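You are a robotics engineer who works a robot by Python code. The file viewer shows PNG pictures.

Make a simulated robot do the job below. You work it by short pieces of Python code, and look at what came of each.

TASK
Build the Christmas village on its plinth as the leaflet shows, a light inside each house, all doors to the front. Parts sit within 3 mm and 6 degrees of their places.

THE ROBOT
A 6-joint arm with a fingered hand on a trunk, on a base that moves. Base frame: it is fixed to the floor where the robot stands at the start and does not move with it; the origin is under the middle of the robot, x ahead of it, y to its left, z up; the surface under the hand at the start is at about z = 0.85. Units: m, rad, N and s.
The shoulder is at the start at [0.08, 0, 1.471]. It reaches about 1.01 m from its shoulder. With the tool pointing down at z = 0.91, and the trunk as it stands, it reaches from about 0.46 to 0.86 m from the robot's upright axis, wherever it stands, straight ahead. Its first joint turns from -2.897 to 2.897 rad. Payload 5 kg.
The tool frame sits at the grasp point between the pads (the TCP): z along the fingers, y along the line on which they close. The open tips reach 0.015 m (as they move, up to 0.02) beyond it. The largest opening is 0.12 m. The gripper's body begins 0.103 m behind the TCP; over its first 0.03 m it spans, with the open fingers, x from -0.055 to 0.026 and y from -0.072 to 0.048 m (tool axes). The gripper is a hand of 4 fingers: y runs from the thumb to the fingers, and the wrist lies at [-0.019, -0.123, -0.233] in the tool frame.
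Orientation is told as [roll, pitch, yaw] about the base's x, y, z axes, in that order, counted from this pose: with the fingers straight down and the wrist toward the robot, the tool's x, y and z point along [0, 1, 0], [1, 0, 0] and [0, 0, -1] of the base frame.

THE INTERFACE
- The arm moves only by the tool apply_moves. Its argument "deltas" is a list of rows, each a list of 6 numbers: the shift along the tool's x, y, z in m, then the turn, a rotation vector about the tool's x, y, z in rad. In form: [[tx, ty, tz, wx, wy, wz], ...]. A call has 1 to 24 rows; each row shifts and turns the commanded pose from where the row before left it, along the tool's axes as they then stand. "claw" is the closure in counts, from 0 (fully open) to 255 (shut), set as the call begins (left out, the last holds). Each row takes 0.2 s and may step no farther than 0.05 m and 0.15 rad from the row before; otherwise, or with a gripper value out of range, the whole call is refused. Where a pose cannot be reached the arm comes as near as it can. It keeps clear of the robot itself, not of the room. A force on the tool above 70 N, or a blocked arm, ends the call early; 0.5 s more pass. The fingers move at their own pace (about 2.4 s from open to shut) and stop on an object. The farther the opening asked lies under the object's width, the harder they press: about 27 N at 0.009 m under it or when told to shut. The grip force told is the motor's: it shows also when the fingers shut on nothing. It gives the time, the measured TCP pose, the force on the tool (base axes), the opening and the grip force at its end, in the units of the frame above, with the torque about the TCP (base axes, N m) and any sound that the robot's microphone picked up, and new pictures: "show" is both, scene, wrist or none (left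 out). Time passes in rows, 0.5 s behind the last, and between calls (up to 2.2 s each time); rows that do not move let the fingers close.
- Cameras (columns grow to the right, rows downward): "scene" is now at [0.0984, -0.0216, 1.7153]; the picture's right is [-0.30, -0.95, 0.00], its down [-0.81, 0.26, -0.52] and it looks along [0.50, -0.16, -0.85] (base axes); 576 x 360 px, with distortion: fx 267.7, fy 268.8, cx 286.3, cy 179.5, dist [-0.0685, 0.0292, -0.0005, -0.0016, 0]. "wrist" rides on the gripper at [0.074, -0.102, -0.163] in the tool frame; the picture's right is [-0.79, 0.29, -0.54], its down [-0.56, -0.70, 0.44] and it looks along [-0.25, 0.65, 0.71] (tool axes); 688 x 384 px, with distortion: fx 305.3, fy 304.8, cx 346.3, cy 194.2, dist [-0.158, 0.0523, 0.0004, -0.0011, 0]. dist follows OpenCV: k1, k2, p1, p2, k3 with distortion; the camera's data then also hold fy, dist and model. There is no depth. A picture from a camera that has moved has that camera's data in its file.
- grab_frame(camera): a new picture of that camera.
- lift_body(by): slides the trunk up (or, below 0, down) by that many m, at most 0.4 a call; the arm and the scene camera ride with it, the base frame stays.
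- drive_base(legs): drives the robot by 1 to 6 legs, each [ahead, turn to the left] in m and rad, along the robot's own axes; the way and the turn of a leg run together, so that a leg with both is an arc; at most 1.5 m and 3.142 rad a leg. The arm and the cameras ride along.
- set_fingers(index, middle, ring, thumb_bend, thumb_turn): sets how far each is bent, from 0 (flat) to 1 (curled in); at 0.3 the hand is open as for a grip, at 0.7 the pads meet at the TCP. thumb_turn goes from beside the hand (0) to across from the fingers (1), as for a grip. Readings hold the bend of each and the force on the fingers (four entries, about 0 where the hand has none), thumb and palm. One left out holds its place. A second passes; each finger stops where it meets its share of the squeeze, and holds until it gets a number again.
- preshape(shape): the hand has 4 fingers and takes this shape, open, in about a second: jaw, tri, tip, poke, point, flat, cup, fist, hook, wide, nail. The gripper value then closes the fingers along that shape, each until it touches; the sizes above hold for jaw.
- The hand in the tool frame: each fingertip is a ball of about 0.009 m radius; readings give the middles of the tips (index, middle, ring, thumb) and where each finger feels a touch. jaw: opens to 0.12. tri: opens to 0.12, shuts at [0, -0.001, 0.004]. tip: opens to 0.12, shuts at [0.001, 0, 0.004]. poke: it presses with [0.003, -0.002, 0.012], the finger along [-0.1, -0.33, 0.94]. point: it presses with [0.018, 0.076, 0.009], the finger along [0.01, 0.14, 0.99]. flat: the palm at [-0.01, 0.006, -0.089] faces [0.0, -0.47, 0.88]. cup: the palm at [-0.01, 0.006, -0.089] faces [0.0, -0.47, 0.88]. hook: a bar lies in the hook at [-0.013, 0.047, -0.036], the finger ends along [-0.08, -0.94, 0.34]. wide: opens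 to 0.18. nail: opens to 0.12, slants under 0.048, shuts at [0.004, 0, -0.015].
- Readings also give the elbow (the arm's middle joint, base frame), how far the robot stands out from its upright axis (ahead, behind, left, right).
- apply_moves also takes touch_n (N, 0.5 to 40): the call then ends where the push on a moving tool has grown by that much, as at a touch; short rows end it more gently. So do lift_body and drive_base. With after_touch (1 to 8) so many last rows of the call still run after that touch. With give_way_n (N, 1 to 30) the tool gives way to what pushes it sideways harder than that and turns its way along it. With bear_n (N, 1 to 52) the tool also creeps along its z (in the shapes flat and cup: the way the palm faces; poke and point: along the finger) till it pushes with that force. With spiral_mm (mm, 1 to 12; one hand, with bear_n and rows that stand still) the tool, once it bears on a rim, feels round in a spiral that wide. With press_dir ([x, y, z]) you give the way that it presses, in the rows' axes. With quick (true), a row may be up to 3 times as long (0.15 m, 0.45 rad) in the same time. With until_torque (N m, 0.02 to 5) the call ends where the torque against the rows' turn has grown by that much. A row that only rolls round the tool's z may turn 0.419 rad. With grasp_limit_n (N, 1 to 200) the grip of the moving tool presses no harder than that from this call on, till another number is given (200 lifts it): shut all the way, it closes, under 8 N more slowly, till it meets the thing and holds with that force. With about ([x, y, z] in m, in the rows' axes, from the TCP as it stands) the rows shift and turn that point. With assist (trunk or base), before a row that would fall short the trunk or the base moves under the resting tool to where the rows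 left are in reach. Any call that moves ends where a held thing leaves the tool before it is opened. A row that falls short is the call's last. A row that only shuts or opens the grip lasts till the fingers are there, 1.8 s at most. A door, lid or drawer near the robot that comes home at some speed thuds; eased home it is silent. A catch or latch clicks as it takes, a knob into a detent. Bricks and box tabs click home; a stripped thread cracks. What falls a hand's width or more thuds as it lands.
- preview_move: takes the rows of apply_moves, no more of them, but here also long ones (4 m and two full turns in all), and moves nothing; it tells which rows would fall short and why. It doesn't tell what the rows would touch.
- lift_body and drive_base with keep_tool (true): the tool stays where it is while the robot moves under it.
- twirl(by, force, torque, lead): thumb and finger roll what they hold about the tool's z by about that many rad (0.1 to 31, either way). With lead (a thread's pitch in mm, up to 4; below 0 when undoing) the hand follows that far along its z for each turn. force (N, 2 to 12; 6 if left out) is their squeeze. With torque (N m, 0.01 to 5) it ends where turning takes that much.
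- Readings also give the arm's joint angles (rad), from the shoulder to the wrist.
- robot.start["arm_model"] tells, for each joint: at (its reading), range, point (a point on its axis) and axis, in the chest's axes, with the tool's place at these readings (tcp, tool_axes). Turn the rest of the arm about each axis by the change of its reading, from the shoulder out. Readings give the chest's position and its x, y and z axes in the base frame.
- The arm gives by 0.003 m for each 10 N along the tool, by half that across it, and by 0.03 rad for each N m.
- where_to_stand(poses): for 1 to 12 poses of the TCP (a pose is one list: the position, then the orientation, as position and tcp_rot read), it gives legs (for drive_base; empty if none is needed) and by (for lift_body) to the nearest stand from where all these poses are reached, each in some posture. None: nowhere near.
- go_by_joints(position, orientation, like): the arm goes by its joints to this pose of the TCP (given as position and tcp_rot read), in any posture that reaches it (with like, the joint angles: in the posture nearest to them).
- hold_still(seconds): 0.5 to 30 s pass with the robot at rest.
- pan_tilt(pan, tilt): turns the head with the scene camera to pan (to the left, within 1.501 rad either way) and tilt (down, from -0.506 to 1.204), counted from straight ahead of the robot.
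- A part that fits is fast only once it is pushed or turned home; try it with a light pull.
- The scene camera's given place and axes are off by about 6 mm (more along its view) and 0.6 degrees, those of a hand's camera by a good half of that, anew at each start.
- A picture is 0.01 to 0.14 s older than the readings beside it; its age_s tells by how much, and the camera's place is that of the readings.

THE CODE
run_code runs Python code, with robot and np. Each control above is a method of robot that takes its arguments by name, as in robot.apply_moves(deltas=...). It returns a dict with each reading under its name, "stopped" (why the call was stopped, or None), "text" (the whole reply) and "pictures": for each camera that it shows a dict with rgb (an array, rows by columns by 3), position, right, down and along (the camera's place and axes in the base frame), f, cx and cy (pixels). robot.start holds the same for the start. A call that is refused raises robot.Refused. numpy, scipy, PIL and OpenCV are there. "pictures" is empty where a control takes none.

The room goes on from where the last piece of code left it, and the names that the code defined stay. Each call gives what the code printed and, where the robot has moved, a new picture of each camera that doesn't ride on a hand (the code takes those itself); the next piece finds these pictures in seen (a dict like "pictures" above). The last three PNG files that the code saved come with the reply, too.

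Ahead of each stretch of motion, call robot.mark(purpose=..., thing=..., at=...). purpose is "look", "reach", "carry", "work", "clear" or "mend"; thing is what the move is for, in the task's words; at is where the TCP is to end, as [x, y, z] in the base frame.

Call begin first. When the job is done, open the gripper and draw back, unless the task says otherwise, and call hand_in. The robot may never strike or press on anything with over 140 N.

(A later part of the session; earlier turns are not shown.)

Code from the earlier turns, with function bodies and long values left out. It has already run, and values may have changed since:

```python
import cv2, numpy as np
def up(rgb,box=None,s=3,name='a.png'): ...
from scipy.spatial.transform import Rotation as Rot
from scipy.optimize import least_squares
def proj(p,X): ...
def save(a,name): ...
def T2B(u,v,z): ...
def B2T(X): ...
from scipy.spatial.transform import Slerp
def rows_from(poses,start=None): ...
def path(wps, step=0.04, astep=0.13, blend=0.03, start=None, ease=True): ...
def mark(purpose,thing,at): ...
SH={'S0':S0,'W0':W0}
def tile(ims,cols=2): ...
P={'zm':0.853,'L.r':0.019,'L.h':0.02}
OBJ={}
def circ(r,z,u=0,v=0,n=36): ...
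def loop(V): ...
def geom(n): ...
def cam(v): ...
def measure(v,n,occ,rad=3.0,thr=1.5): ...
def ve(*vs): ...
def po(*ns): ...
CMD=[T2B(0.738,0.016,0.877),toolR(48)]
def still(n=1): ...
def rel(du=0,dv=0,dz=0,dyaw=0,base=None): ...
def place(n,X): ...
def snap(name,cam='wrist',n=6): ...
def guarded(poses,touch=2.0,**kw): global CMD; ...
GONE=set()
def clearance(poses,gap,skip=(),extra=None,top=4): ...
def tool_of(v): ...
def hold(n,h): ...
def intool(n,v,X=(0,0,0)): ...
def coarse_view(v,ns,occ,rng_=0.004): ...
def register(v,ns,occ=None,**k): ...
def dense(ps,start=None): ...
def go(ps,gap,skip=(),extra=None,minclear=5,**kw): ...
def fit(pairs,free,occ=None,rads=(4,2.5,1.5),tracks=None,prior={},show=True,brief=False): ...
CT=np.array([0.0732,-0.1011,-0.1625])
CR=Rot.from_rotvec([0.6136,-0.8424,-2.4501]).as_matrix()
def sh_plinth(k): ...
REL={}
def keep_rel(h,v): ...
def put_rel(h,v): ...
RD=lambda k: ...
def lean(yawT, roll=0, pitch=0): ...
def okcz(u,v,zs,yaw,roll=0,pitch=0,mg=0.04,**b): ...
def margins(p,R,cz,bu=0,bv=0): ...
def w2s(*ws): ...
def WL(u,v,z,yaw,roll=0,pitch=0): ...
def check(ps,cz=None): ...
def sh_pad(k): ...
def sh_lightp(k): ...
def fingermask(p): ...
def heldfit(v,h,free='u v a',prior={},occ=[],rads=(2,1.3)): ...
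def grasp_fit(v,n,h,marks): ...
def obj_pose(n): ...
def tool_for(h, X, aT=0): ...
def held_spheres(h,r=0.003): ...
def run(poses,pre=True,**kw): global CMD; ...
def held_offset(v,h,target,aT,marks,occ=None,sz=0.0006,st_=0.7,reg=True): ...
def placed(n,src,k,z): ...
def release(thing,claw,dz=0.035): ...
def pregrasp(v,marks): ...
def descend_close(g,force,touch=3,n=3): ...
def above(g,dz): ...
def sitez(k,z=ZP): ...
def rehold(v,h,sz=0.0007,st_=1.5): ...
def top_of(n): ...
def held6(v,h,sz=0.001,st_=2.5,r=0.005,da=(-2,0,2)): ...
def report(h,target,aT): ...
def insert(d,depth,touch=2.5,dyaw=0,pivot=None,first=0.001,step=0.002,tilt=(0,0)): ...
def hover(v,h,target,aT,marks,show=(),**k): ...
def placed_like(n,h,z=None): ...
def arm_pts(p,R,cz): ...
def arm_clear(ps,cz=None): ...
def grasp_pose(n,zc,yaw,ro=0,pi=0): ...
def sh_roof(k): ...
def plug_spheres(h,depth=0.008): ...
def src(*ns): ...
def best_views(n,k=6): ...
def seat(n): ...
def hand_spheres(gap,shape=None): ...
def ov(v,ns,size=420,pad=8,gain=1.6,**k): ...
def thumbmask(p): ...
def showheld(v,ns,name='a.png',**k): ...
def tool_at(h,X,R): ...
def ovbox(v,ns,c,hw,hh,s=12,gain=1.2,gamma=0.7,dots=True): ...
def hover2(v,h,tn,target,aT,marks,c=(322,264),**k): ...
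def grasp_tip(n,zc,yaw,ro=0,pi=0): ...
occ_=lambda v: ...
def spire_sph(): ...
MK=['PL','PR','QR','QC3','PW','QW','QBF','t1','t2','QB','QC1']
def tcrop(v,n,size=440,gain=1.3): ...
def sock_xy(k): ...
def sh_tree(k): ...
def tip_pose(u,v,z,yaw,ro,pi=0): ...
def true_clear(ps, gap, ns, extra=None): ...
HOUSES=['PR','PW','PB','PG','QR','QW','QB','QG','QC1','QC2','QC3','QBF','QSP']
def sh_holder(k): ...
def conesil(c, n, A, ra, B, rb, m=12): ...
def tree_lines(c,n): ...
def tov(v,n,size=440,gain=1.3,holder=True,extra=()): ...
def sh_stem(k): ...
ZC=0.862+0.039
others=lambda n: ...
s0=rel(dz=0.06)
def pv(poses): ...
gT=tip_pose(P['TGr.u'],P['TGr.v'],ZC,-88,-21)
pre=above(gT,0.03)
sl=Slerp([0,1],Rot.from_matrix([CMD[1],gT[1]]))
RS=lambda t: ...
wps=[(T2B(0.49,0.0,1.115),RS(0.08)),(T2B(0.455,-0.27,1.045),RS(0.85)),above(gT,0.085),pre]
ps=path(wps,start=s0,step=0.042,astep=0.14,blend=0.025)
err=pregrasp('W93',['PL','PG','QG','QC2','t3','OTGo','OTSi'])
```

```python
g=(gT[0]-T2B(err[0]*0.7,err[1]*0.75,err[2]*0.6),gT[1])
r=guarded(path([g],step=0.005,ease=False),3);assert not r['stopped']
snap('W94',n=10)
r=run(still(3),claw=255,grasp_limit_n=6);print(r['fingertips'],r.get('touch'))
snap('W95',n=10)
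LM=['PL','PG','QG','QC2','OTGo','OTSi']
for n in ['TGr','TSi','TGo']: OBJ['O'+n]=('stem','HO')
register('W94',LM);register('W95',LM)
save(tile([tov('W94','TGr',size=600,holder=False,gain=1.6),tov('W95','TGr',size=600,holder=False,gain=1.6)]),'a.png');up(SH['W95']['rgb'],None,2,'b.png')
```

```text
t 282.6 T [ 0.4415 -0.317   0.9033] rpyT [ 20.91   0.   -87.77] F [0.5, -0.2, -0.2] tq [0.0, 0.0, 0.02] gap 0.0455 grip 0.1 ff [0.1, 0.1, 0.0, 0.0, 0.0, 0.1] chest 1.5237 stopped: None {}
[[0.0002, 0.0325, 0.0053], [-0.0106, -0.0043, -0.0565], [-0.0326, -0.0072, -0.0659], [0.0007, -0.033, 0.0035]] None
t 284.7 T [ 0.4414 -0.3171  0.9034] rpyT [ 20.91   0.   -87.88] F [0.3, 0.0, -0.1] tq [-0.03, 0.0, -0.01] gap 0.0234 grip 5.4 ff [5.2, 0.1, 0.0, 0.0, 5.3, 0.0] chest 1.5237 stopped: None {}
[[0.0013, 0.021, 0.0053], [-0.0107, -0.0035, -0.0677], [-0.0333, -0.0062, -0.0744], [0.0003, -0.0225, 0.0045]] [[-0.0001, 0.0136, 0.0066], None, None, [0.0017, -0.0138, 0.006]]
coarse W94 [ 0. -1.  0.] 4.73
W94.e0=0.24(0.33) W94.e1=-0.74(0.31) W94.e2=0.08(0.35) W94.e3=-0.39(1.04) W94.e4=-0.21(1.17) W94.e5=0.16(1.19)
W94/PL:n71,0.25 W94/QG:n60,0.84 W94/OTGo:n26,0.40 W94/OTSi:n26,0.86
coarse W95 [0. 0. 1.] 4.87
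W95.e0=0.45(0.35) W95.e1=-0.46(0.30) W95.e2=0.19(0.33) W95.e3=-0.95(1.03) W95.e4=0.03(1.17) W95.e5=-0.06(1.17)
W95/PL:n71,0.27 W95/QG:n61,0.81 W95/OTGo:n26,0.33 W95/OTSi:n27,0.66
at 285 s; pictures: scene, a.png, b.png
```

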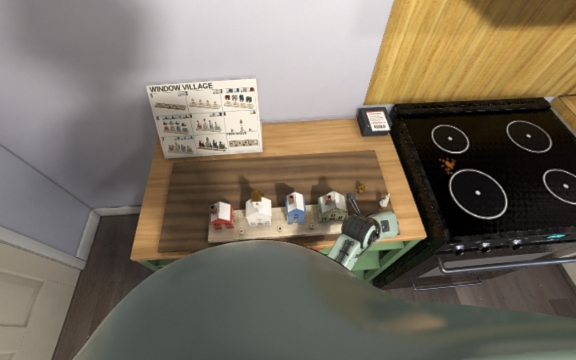

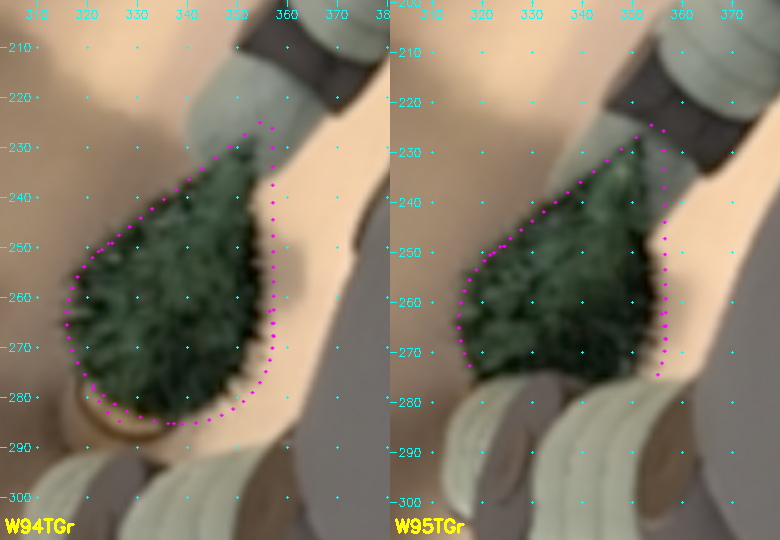

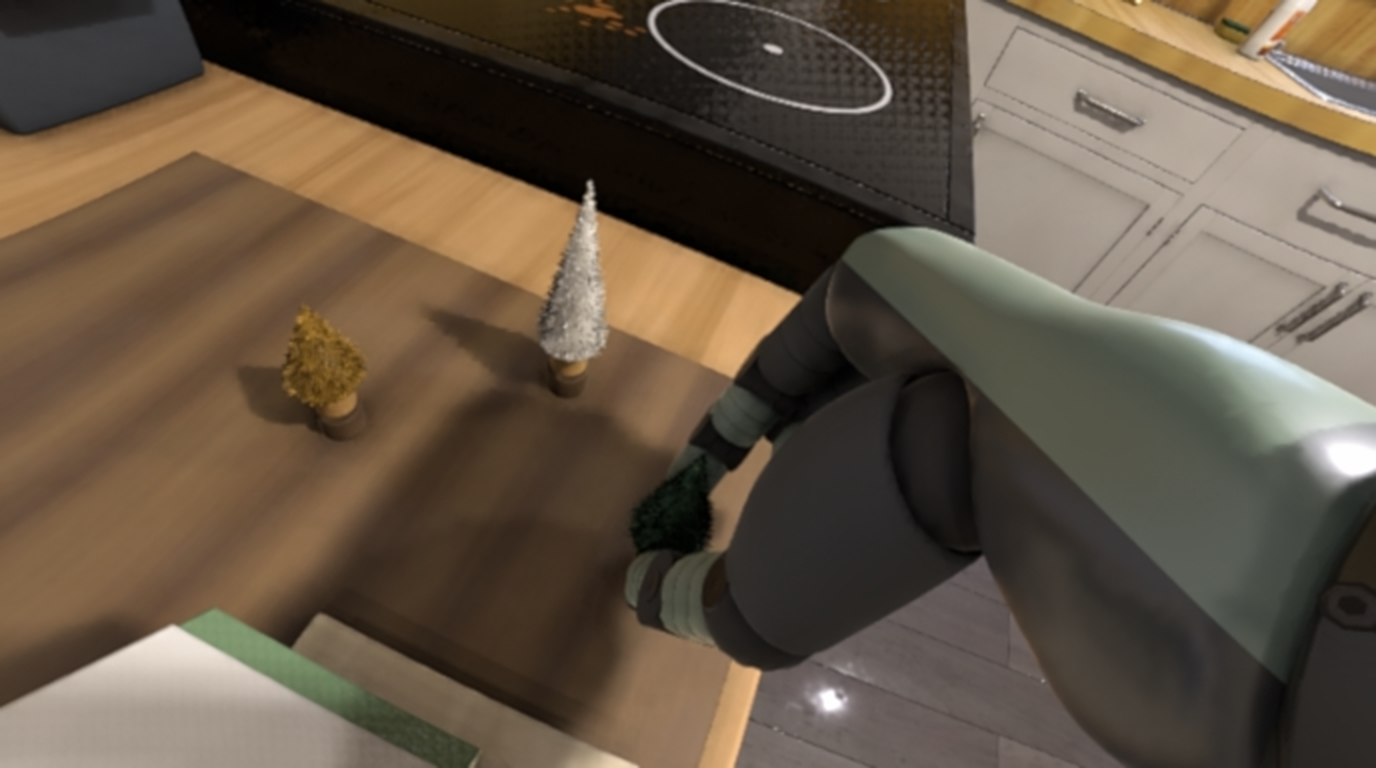

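```python
SIL={}
def set_sil(n,v):
    k=OBJ[n][1];o,Ro=obj_pose(n);c={'position':Ro.T@(cam(v)['position']-o)};pz=lambda z:np.array([0,0,z])
    w=c['position'];D=np.hypot(w[0],w[1]);kk=(P[k+'.r']+(0.0008-P[k+'.r'])*(w[2]-P[k+'.z0'])/(P[k+'.h']-P[k+'.z0']))/D
    SIL[k]=(np.arctan2(w[1],w[0]),np.arccos(np.clip(kk,-1,1)))
def sh_treeS(k):
    a0,da=SIL[k];r,z0,h=P[k+'.r'],P[k+'.z0'],P[k+'.h'];t=a0+np.linspace(-da,da,19);A=np.c_[r*np.cos(t),r*np.sin(t),np.full(len(t),z0)]
    E=[np.stack([A[:-1],A[1:]],1)]
    for tt in (t[0],t[-1]):
        p0=np.array([r*np.cos(tt),r*np.sin(tt),z0]);p1=np.array([P[k+'.ra']*np.cos(tt),P[k+'.ra']*np.sin(tt),h]);E.append(np.array([[p0,p0+(p1-p0)*0.93]]))
    T0=circ(P['TK.r'],P['TK.z'],n=24);T1=circ(P['TK.r'],z0,n=24)
    return E+loop(T0),[np.r_[circ(r-0.0002,z0,n=24),[[0,0,h-0.002]]],np.r_[T0,T1]]
print(np.shape(loop(circ(0.01,0,n=4))))
NOMASK=[(600,380),(601,380),(601,381)]
for n in ['TGr','TSi','TGo']: P[n+'.ra']=0.0005
hold('TGr','hTGr');OBJ['hTGr']=('treeS','TGr');P['hTGr.z']=0.862;set_sil('hTGr','W94')
SH['W94']['tight']=[(305,300),(312,293),(325,290),(340,293),(365,290),(365,340),(310,340)];SH['W94']['heldmode']=True
fit([('W94','hTGr')],['hTGr.u','hTGr.v','TGr.r','TGr.ra'],occ=[],rads=(3,2,1.5),prior={'TGr.r':(0.014,0.001),'TGr.ra':(0.0003,0.001)})
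print('in tool',intool('hTGr','W94',(0,0,0.039)))
def tov2(v,n,c=(338,258),hw=32,hh=38,s=9,extra=(),gain=1.6): return ovbox(v,[n]+list(extra),c,hw,hh,s=s,gain=gain)
save(tile([tov2('W94','hTGr'),tov2('W95','hTGr')]),'a.png')
```

```text
(1, 4, 2, 3)
hTGr.u=445.97(0.15) hTGr.v=-317.66(0.28) TGr.r=14.38(0.20) TGr.ra=-0.04(0.38)
W94/hTGr:n47,0.33
in tool [ 0.00162751 -0.00178692  0.00350655]
at 285 s; pictures: a.png
```

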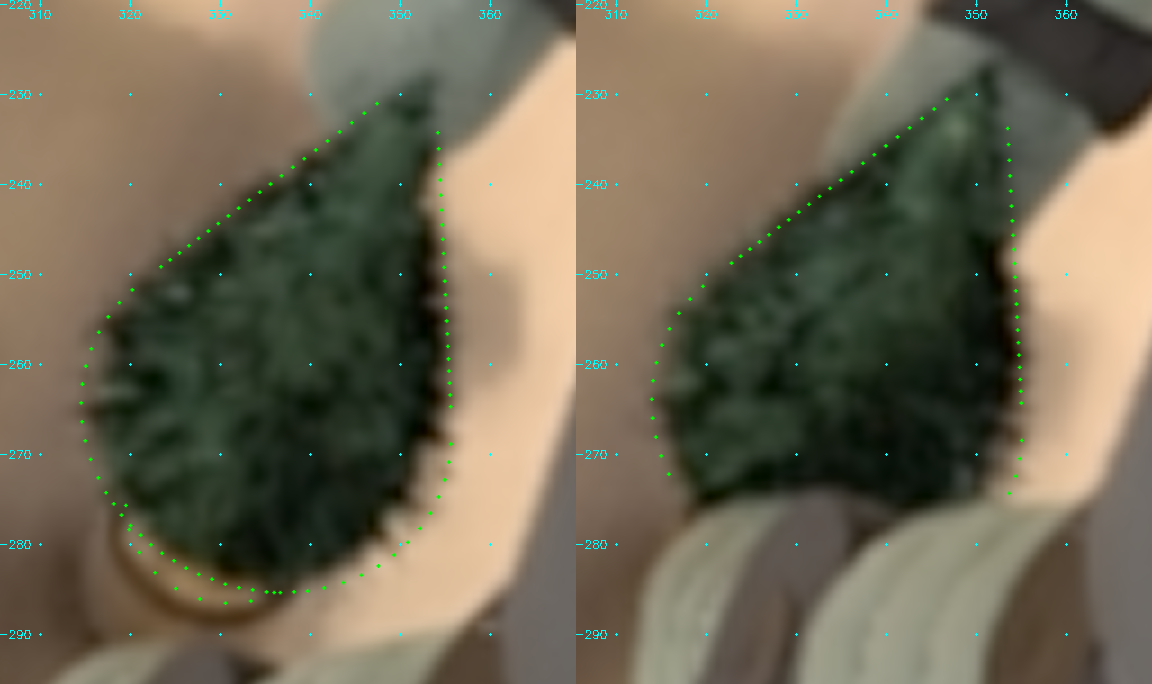

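```python
SH['W95']['tight']=[(310,283),(316,275),(326,272),(334,271.5),(343,274),(365,272),(365,335),(340,325),(320,312),(310,298)];TIGHT=SH['W95']['tight']
keep_rel('hTGr','W94');put_rel('hTGr','W95')
def treefit(v,h,y0=None,sp=(0.0006,0.0006,0.0004),st_=2.5,rads=(2.5,1.5)):
    # pose of the held tree from its outline; the pinch point is tied to where it was
    put_rel(h,v);set_sil(h,v);SH[v]['heldmode']=True
    X0=place(h,np.array([0,0,0.039]));keys=[h+'.'+x for x in('u','v','z','tx','ty')]
    for rad in rads:
        m=measure(v,h,[h],rad);c=cam(v);x0=np.array([P[k] for k in keys]);sc=np.array([1e-3,1e-3,1e-3,1,1]);t0=x0[3:].copy() if rad==rads[0] else t0
        def res(x):
            for k,y in zip(keys,x0+x*sc): P[k]=y
            E=geom(h)[0];r=((proj(c,E[m['I'],0]*(1-m['T'])+E[m['I'],1]*m['T'])-m['m'])*m['nr']).sum(1)
            r=r/np.sqrt(1+(r/0.8)**2)**0.5
            return np.r_[r*m['w']/0.9,B2T(place(h,np.array([0,0,0.039]))-X0)/sp,(np.array([P[keys[3]],P[keys[4]]])-t0)/st_]
        s=least_squares(res,np.zeros(5),diff_step=None,x_scale=1.0,jac='3-point');res(s.x)
    SH[v]['heldmode']=False;sd=np.sqrt(np.diag(np.linalg.inv(s.jac.T@s.jac)))
    print(v,'n',len(m['I']),'tilt',round(P[h+'.tx'],2),round(P[h+'.ty'],2),'sd',np.round(sd,2),'pinch in tool',np.round(intool(h,v,(0,0,0.039))*1000,2),'peg in tool',np.round(intool(h,v,(0,0,0.003))*1000,2),'apex px',np.round(proj(cam(v),place(h,np.array([[0,0,P[OBJ[h][1]+'.h']]])))[0],2))
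treefit('W94','hTGr');treefit('W95','hTGr')
s=sock_xy(1);mark('carry','green tree',tip_pose(s[0],s[1],0.9218,-88,-21)[0])
run([rel(dz=z) for z in (0.004,0.011,0.019,0.027)])
snap('W96',n=10);register('W96',LM);treefit('W96','hTGr')
save(tile([tov2('W95','hTGr'),tov2('W96','hTGr')]),'a.png');up(SH['W96']['rgb'],None,2,'b.png')
```

```text
W94 n 48 tilt 0.73 0.01 sd [0.39 0.46 0.37 0.67 0.46] pinch in tool [ 1.63 -1.79  3.54] peg in tool [-11.19  -2.23  37.18] apex px [354.1  225.31]
W95 n 27 tilt -0.0 1.1 sd [0.51 1.04 0.38 1.2  0.56] pinch in tool [ 1.87 -1.31  3.47] peg in tool [-11.6   -1.31  36.86] apex px [352.38 224.55]
t 285.9 T [ 0.4425 -0.3172  0.9321] rpyT [ 20.91  -0.11 -87.88] F [-0.7, -0.1, -0.7] tq [0.0, 0.0, -0.02] gap 0.0233 grip 6.0 ff [5.3, 0.0, 0.0, 0.0, 5.3, 0.1] chest 1.5237 stopped: None {}
coarse W96 [ 1.5 -1.5 -1. ] 5.51
W96.e0=0.26(0.36) W96.e1=-1.10(0.27) W96.e2=0.58(0.34) W96.e3=-2.40(0.95) W96.e4=1.64(1.10) W96.e5=0.41(1.25)
W96/PL:n58,0.37 W96/QG:n120,0.49 W96/OTGo:n26,0.53 W96/OTSi:n27,0.62
W96 n 27 tilt 0.04 0.93 sd [0.52 1.06 0.37 1.21 0.57] pinch in tool [ 2.11 -1.37  3.6 ] peg in tool [-11.27  -1.42  37.03] apex px [352.12 224.48]
at 286 s; pictures: scene, a.png, b.png
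```

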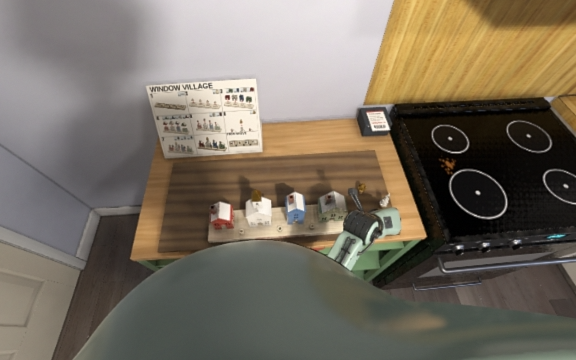

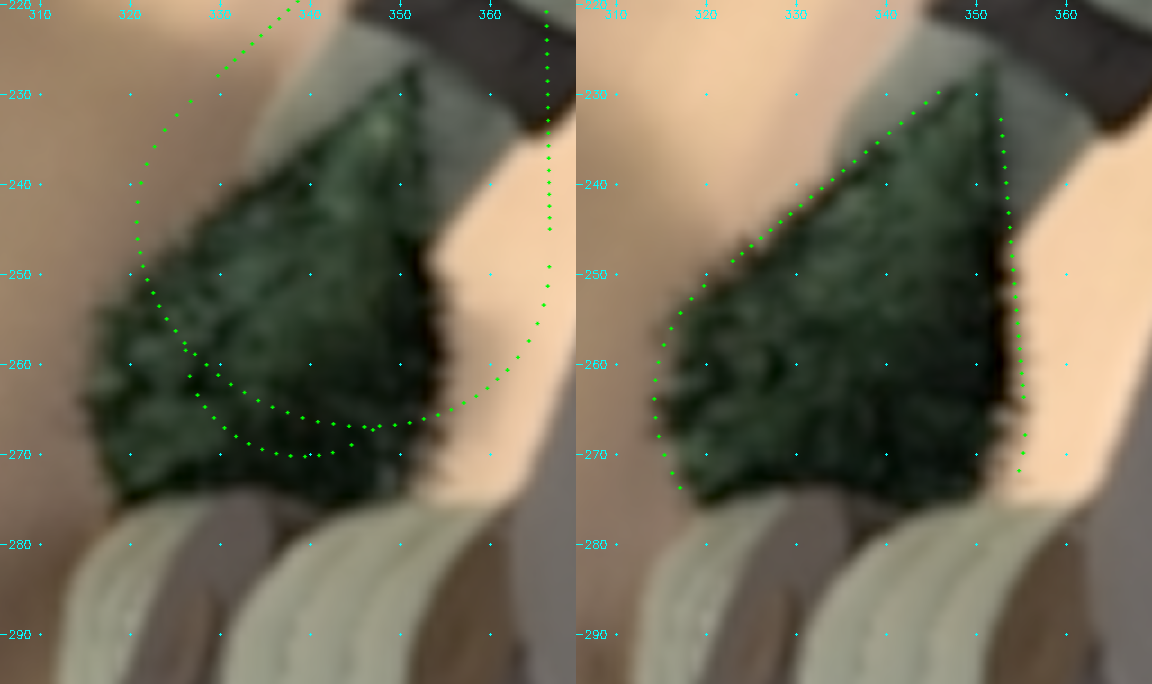

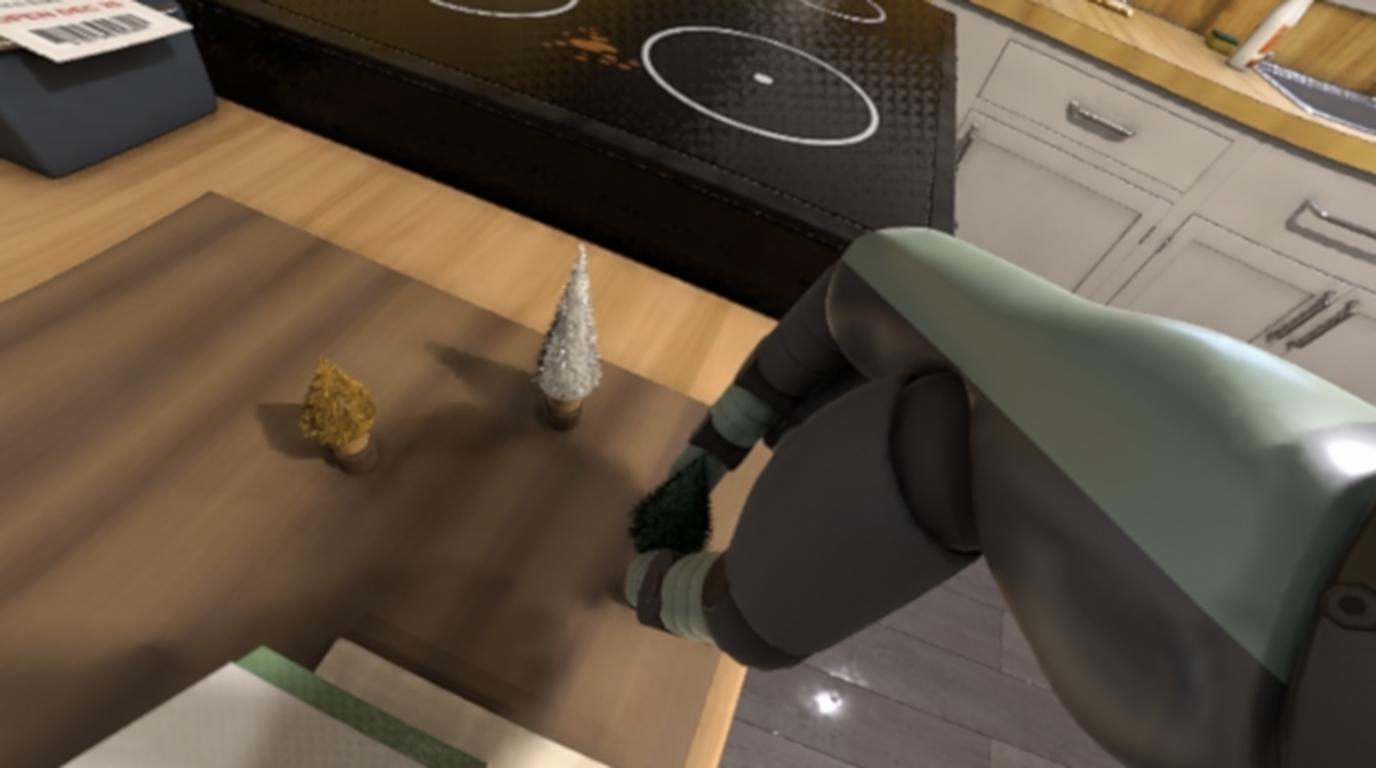

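```python
P['hTGr.v']+=0.0002;keep_rel('hTGr','W96');GONE.add('TGr')
def tree_sph(h):
    k=OBJ[h][1];Ro=CR.T@REL[h][0];to=CT+CR.T@REL[h][1];S=[[0,0,0.004,0.004],[0,0,0.01,0.004],[0,0,0.018,0.009],[0,0,0.025,0.009]]
    for z in np.linspace(0.034,P[k+'.h'],8): S.append([0,0,z,0.0155*(P[k+'.h']-z)/(P[k+'.h']-0.032)+0.001])
    S=np.array(S);return np.c_[to+S[:,:3]@Ro.T,S[:,3]]
def sockX(k,dz=0): s=sock_xy(k);return T2B(s[0],s[1],s[2]+dz)
goal=tool_at('hTGr',sockX(1,0.004),lean(-88,-21.8,0));print(B2T(goal[0]))
wps=[WL(0.432,-0.27,0.952,-88,-18),WL(0.424,-0.20,0.957,-88,-14),WL(0.424,0.02,0.957,-88,-14.5),WL(0.430,0.115,0.955,-88,-21),above(goal,0.006),goal]
ps=path(wps,step=0.04,blend=0.015)
print(len(ps),pv(ps),check(ps),arm_clear(ps),true_clear(dense(ps),0.026,HOUSES+['t1','t2','t3','PL'],extra=tree_sph('hTGr')))
for p in ps: print(np.round(B2T(p[0]),3),true_clear([p],0.026,HOUSES+['t1','t2','t3','PL'],extra=tree_sph('hTGr'))[:2])
```

```text
[0.44538054 0.13158857 0.94205377]
13 ok (0.09, 0.2382) [('QBF', 72), ('QC1', 78)] [('t1', np.float64(4.0)), ('PW', np.float64(6.8)), ('QW', np.float64(9.9))]
[ 0.438 -0.298  0.94 ] [('QG', np.float64(31.9)), ('PG', np.float64(36.4))]
[ 0.431 -0.262  0.952] [('QG', np.float64(23.9)), ('PG', np.float64(25.2))]
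[ 0.427 -0.223  0.955] [('PG', np.float64(19.1)), ('QG', np.float64(19.1))]
[ 0.424 -0.185  0.957] [('QG', np.float64(21.2)), ('PG', np.float64(22.1))]
[ 0.424 -0.146  0.957] [('QG', np.float64(20.7)), ('PG', np.float64(22.3))]
[ 0.424 -0.107  0.957] [('t3', np.float64(24.7)), ('QG', np.float64(25.4))]
[ 0.424 -0.068  0.957] [('PB', np.float64(23.3)), ('QB', np.float64(26.8))]
[ 0.424 -0.029  0.957] [('PB', np.float64(23.5)), ('QB', np.float64(27.2))]
[0.424 0.01  0.957] [('t2', np.float64(25.8)), ('QW', np.float64(26.3))]
[0.426 0.049 0.956] [('PW', np.float64(21.0)), ('QW', np.float64(22.7))]
[0.428 0.088 0.956] [('PW', np.float64(18.8)), ('QW', np.float64(21.1))]
[0.438 0.123 0.951] [('t1', np.float64(13.3)), ('PW', np.float64(13.9))]
[0.445 0.132 0.942] [('t1', np.float64(4.0)), ('PW', np.float64(6.8))]
at 286 s; pictures: scene
```

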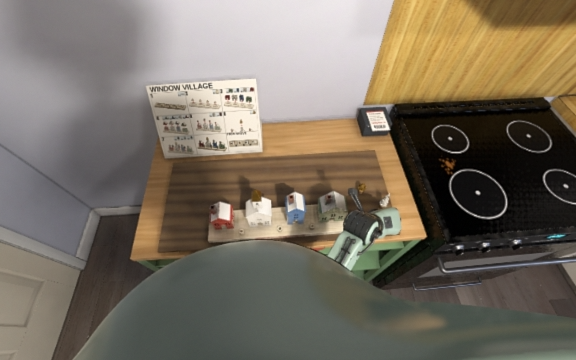

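```python
run(ps)
def treehover(v,h,k,marks,local):
    snap(v,n=10);put_rel(h,v);set_sil(h,v);occ=[n for n in OBJ if n not in GONE and n[0]!='h']+[h]
    cam(v);coarse_view(v,marks,occ);put_rel(h,v);fit([(v,n) for n in marks],ve(v),rads=(2,1.3),occ=occ,show=2)
    put_rel(h,v);a=B2T(sockX(k)-place(h,np.array([0,0,0.002])))
    fit([(v,n) for n in local],ve(v)[:3],occ=occ,rads=(1.5,1.0),prior={k_:(P[k_],0.0005) for k_ in ve(v)[:3]},show=2)
    put_rel(h,v);b=B2T(sockX(k)-place(h,np.array([0,0,0.002])));treefit(v,h);c=B2T(sockX(k)-place(h,np.array([0,0,0.002])))
    tp,tR=tool_of(v);print('socket-peg: global',np.round(a*1000,2),'local',np.round(b*1000,2),'refit',np.round(c*1000,2),'cam-cmd',np.round(B2T(tp-CMD[0])*1000,2))
    save(ovbox(v,[h]+list(local),(320,262),75,60,s=6,gain=1.3),'a.png');up(SH[v]['rgb'],None,2,'b.png')
treehover('W97','hTGr',1,['PL','PR','QR','QC3','PW','QW','QBF','QSP','t1','t2','t3','PB'],['PW','QW','PL','t1','t2'])
```

```text
t 288.9 T [0.4468 0.1308 0.9416] rpyT [ 21.77  -0.11 -88.29] F [-0.3, 0.0, -1.0] tq [0.0, 0.01, 0.01] gap 0.0233 grip 5.7 ff [5.2, 0.0, 0.0, 0.0, 5.1, 0.1] chest 1.5255 stopped: None {}
coarse W97 [ 2.5 -1.  -1. ] 4.72
W97.e0=2.19(0.12) W97.e1=-1.25(0.13) W97.e2=-0.69(0.08) W97.e3=-1.70(0.68) W97.e4=1.13(0.59) W97.e5=0.17(0.50)
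W97/PL:n64,0.07 W97/PR:n24,0.54 W97/QR:n280,0.32 W97/QC3:n109,0.41 W97/PW:n102,0.43 W97/QW:n175,0.52 W97/QBF:n62,0.27 W97/QSP:n80,0.18 W97/t3:n40,0.38 W97/PB:n43,0.39
W97.e0=2.14(0.07) W97.e1=-1.00(0.08) W97.e2=-0.93(0.28)
W97/PW:n100,0.35 W97/QW:n173,0.47 W97/PL:n64,0.09
W97 n 24 tilt -0.55 0.69 sd [0.62 1.06 0.38 1.21 0.66] pinch in tool [ 2.32 -1.3   3.65] peg in tool [-11.46  -1.06  36.9 ] apex px [350.72 224.34]
socket-peg: global [-0.32  3.41 -5.23] local [-0.25  3.06 -5.25] refit [-0.03  3.64 -5.29] cam-cmd [ 0.24 -2.93 -0.75]
at 289 s; pictures: scene, a.png, b.png
```

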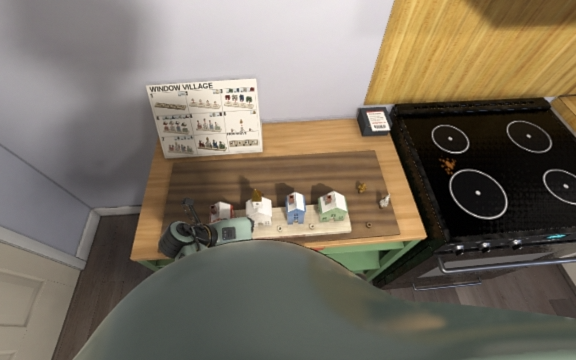

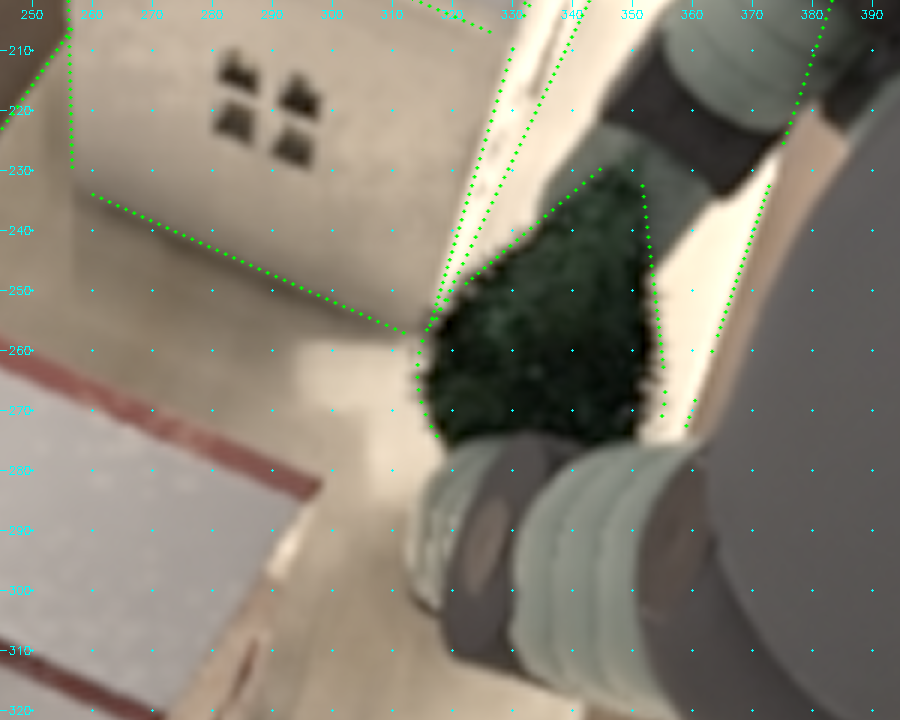

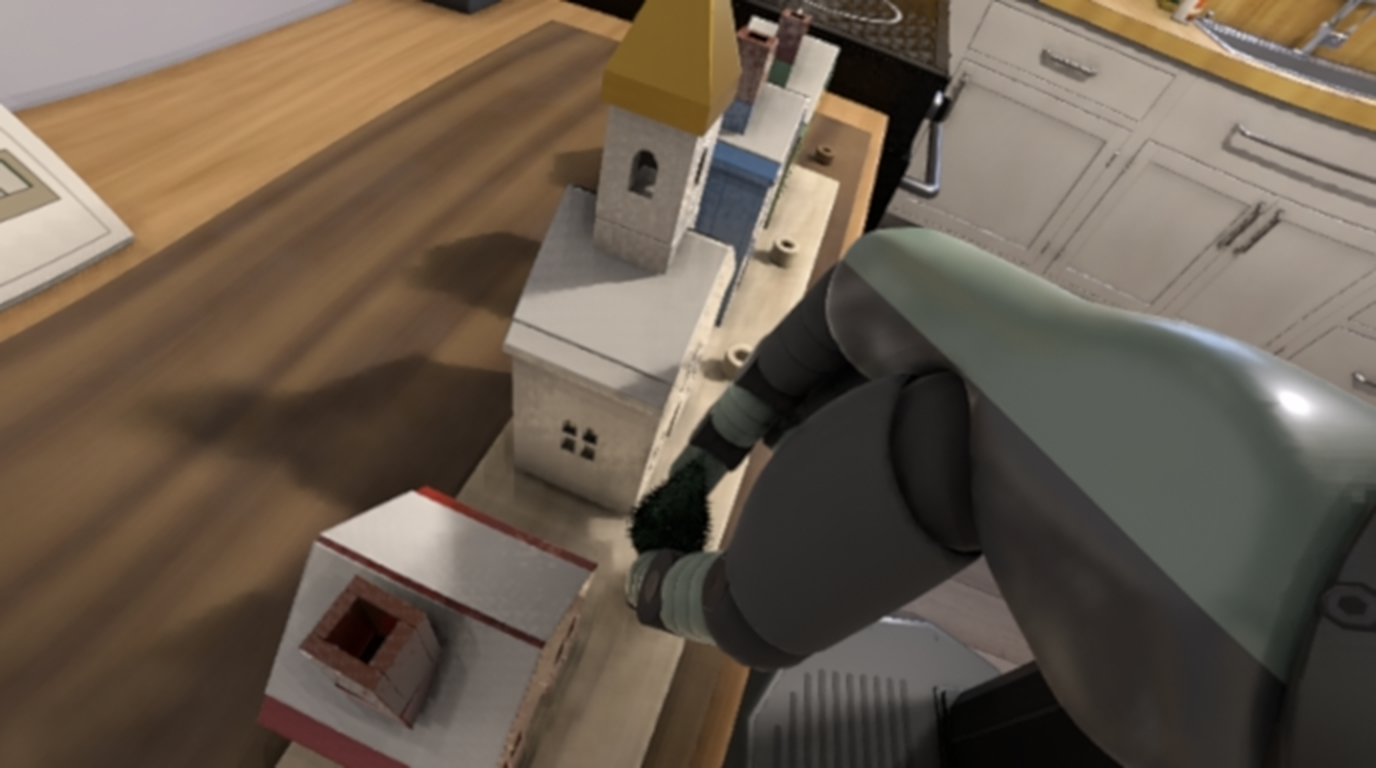

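```python
run([rel(dv=0.0026,dz=-0.0015)])
treehover('W98','hTGr',1,['PL','PR','QR','QC3','PW','QW','QBF','QSP','t1','t2','t3','PB'],['PW','QW','PL','t1','t2'])
```

```text
t 289.4 T [0.4459 0.1339 0.9397] rpyT [ 21.89   0.11 -88.17] F [-0.1, -0.5, 0.4] tq [0.01, -0.02, -0.04] gap 0.0233 grip 5.4 ff [5.3, 0.0, 0.0, 0.0, 5.2, 0.0] chest 1.5255 stopped: None {}
coarse W98 [1. 1. 0.] 4.58
W98.e0=1.03(0.12) W98.e1=0.24(0.13) W98.e2=-0.02(0.08) W98.e3=-3.03(0.66) W98.e4=0.92(0.59) W98.e5=1.05(0.50)
W98/PL:n69,0.14 W98/PR:n27,0.71 W98/QR:n288,0.31 W98/QC3:n106,0.39 W98/PW:n108,0.42 W98/QW:n172,0.52 W98/QBF:n62,0.29 W98/QSP:n77,0.23 W98/t3:n40,0.40 W98/PB:n44,0.46
W98.e0=0.92(0.07) W98.e1=0.47(0.08) W98.e2=-0.11(0.27)
W98/PW:n106,0.36 W98/QW:n171,0.43 W98/PL:n68,0.11
W98 n 27 tilt -0.36 0.49 sd [0.57 1.04 0.38 1.19 0.61] pinch in tool [ 2.42 -1.21  3.69] peg in tool [-11.23  -0.84  37.  ] apex px [350.81 224.5 ]
socket-peg: global [ 0.18 -0.   -4.25] local [ 0.17 -0.26 -4.16] refit [ 0.13  0.54 -4.19] cam-cmd [-0.15 -2.5  -0.35]
at 289 s; pictures: scene, a.png, b.png
```

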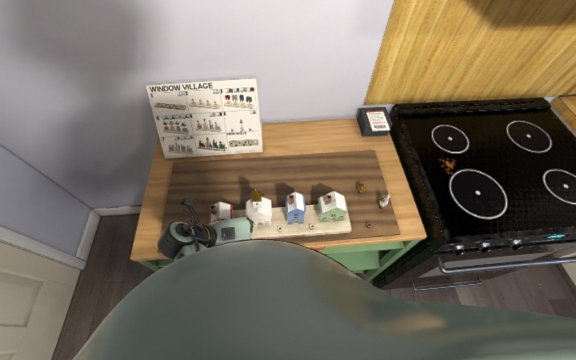

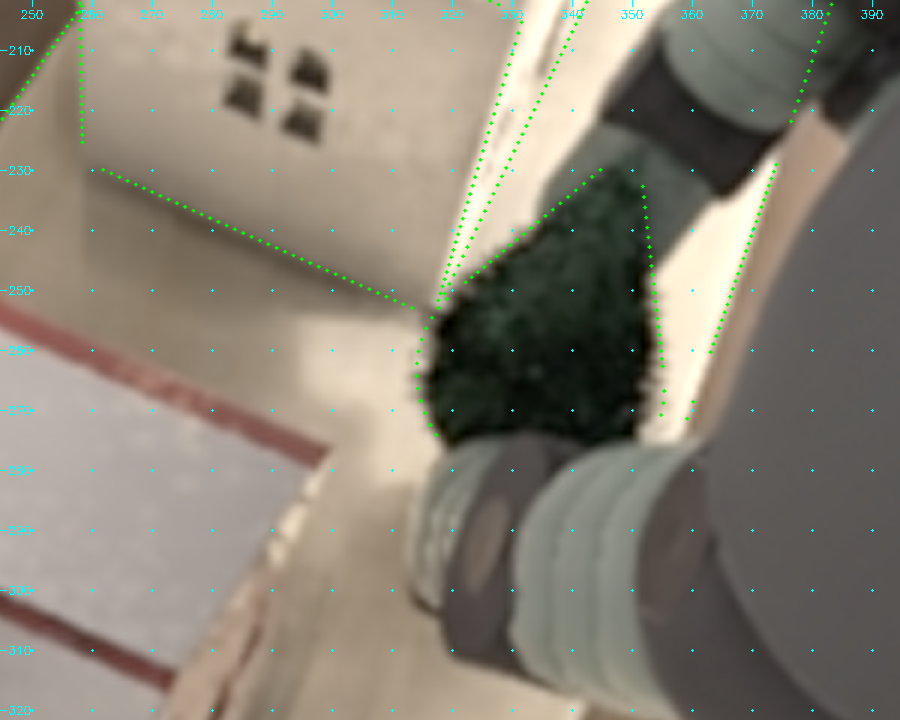

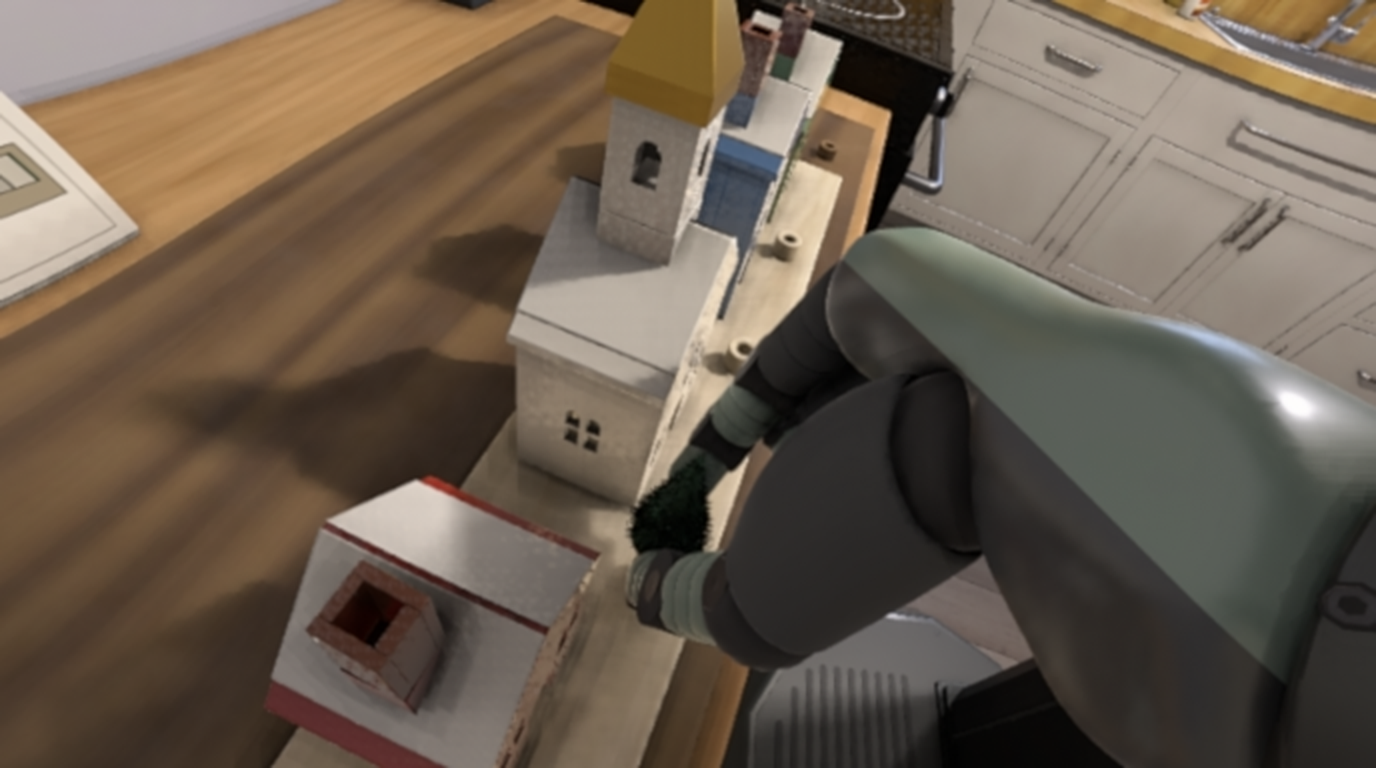

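```python
r=insert([0.0001,-0.0003],0.019,touch=2.0,first=0.001,step=0.0015)
treehover('W99','hTGr',1,['PL','PR','QR','QC3','PW','QW','QBF','QSP','t1','t2','t3','PB'],['PW','QW','PL','t1','t2'])
```

```text
t 292.4 T [0.4441 0.1345 0.9271] rpyT [ 21.89   0.23 -88.17] F [0.3, -1.1, 1.4] tq [0.0, -0.02, -0.01] gap 0.0233 grip 6.3 ff [5.8, 0.0, 0.0, 0.0, 5.7, 0.0] chest 1.5244 stopped: stopped in row 12: the force on the tool changed by as much as was asked; the commanded pose now lies on the row's line, as far along as the tool got {}
sync [0.4453 0.1341 0.9262] vs old [-0.18  0.2   4.68] [ 0.08 -0.05 -0.06] rms 0.87
[[0.0005, 0.0196, 0.0041], [-0.0117, -0.0032, -0.0688], [-0.0334, -0.0044, -0.0779], [0.0015, -0.0215, 0.0038]] [[0.0011, 0.0137, 0.0059], None, None, [0.001, -0.0133, 0.0057]]
coarse W99 [ 0.  -0.5 -1. ] 4.66
W99.e0=-0.04(0.11) W99.e1=-1.01(0.11) W99.e2=-0.62(0.07) W99.e3=-2.64(0.62) W99.e4=0.00(0.58) W99.e5=-0.57(0.50)
W99/PL:n71,0.11 W99/PR:n33,0.58 W99/QR:n323,0.34 W99/QC3:n119,0.40 W99/PW:n117,0.48 W99/QW:n182,0.58 W99/QBF:n71,0.27 W99/QSP:n51,0.23 W99/t3:n38,0.44 W99/PB:n54,0.49
W99.e0=-0.16(0.07) W99.e1=-0.80(0.08) W99.e2=-0.77(0.25)
W99/PW:n114,0.49 W99/QW:n180,0.48 W99/PL:n70,0.12
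W99 n 26 tilt -0.23 0.31 sd [0.51 1.   0.38 1.15 0.55] pinch in tool [ 2.46 -1.28  3.69] peg in tool [-11.09  -0.97  37.04] apex px [350.95 224.55]
socket-peg: global [ 1.12 -0.14  9.31] local [ 1.09 -0.42  9.34] refit [0.92 0.25 9.29] cam-cmd [-1.01 -2.27  0.47]
at 292 s; pictures: scene, a.png, b.png
```

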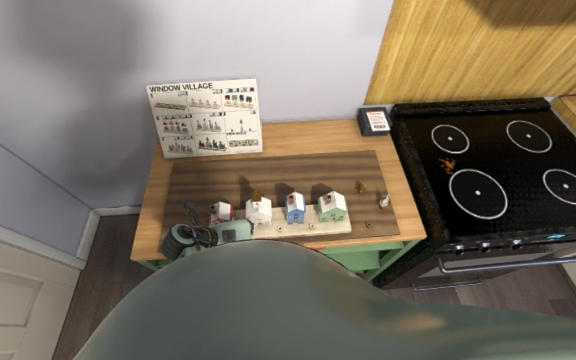

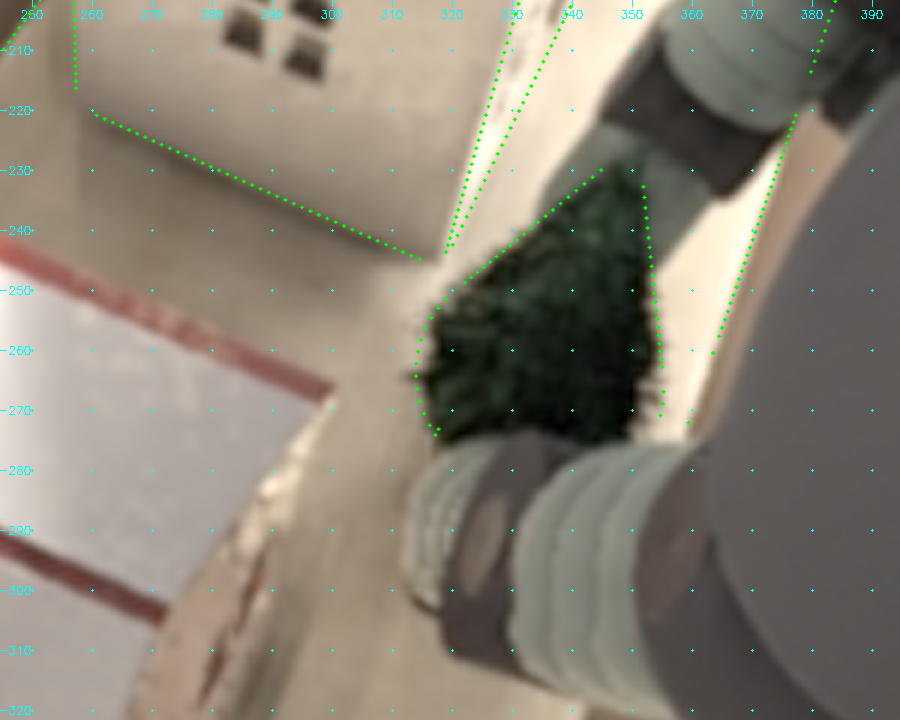

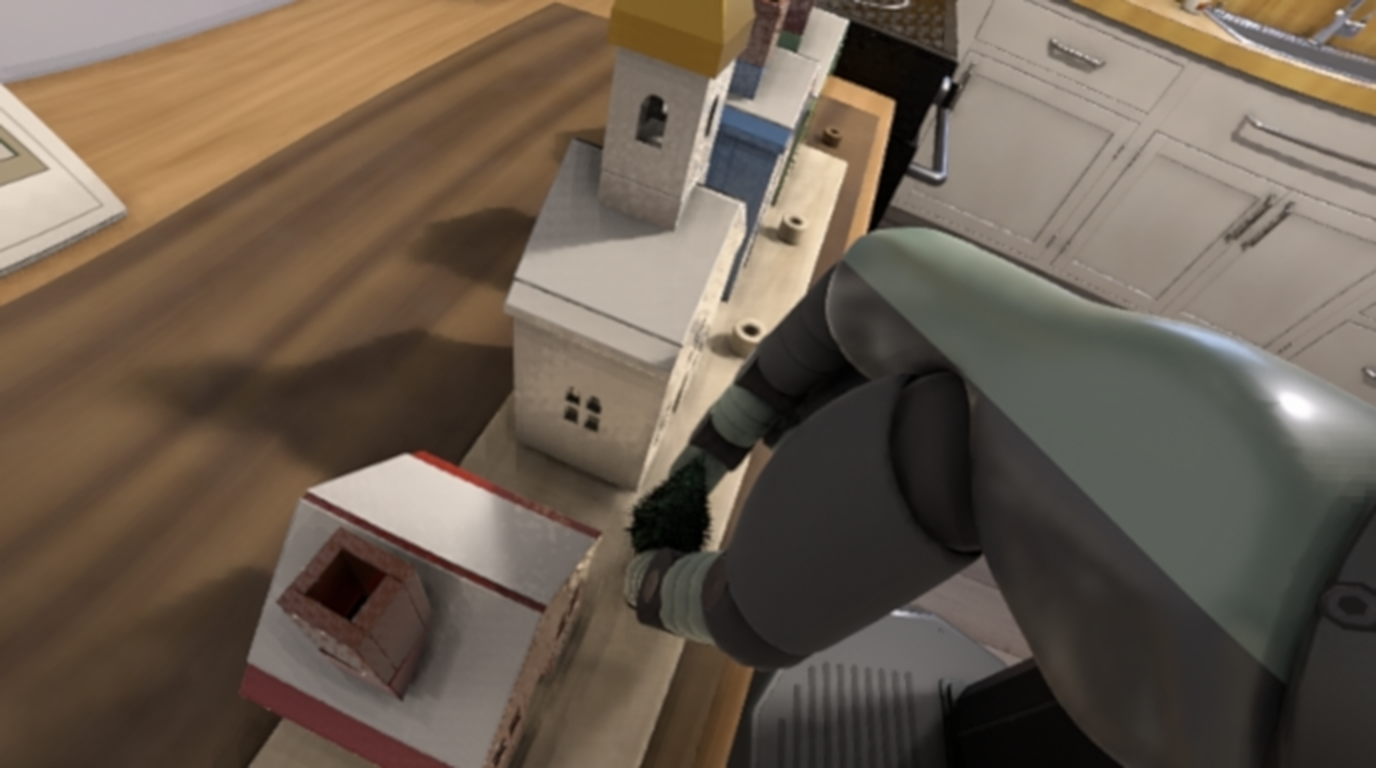

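```python
mark('work','green tree',CMD[0]-[0,0,0.002])
r=insert([0.0008,-0.0002],0.005,touch=3.0,first=0.0002,step=0.001)
treehover('W100','hTGr',1,['PL','PR','QR','QC3','PW','QW','QBF','QSP','t1','t2','t3','PB'],['PW','QW','PL','t1','t2'])
save(tile([ovbox('W100',['t3','PL'],proj(cam('W100'),sockX(3,-0.006)[None])[0],16,16,s=16),ovbox('W100',['t2','PL'],proj(cam('W100'),sockX(2,-0.006)[None])[0],16,16,s=16),ovbox('W100',['OTGr'],proj(cam('W100'),place('OTGr',np.array([[0,0,0.006]])))[0],16,16,s=16)],3),'b.png')
```

```text
t 293.8 T [0.4461 0.1339 0.926 ] rpyT [ 21.89   0.23 -88.17] F [-0.5, -0.3, 1.9] tq [0.01, 0.05, -0.01] gap 0.0233 grip 6.1 ff [5.9, 0.0, 0.1, 0.0, 5.8, 0.0] chest 1.5244 stopped: stopped in row 5: the force on the tool changed by as much as was asked; the commanded pose now lies on the row's line, as far along as the tool got {}
sync [0.4461 0.1336 0.9257] vs old [-0.04 -0.26  4.46] [-0.   -0.06 -0.12] rms 0.95
[[0.0005, 0.0196, 0.0041], [-0.0117, -0.0032, -0.0688], [-0.0334, -0.0044, -0.0779], [0.0015, -0.0215, 0.0038]] [[0.001, 0.0138, 0.006], None, None, [0.0007, -0.0137, 0.0063]]
coarse W100 [ 1.5 -1.5  0. ] 4.68
W100.e0=1.34(0.11) W100.e1=-1.82(0.11) W100.e2=-0.54(0.07) W100.e3=-2.08(0.62) W100.e4=1.12(0.58) W100.e5=-0.14(0.49)
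W100/PL:n67,0.13 W100/PR:n31,0.64 W100/QR:n326,0.38 W100/QC3:n119,0.39 W100/PW:n113,0.44 W100/QW:n185,0.50 W100/QBF:n71,0.26 W100/QSP:n51,0.16 W100/t3:n39,0.51 W100/PB:n54,0.53
W100.e0=1.23(0.06) W100.e1=-1.61(0.08) W100.e2=-0.64(0.25)
W100/PW:n109,0.38 W100/QW:n181,0.46 W100/PL:n68,0.12
W100 n 27 tilt -0.23 0.98 sd [0.51 0.98 0.38 1.14 0.56] pinch in tool [ 2.55 -1.28  3.73] peg in tool [-11.4   -0.99  36.92] apex px [349.94 224.12]
socket-peg: global [ 0.28 -0.05  9.35] local [ 0.26 -0.3   9.42] refit [0.42 0.35 9.37] cam-cmd [-0.93 -1.92  0.93]
at 294 s; pictures: scene, a.png, b.png
```

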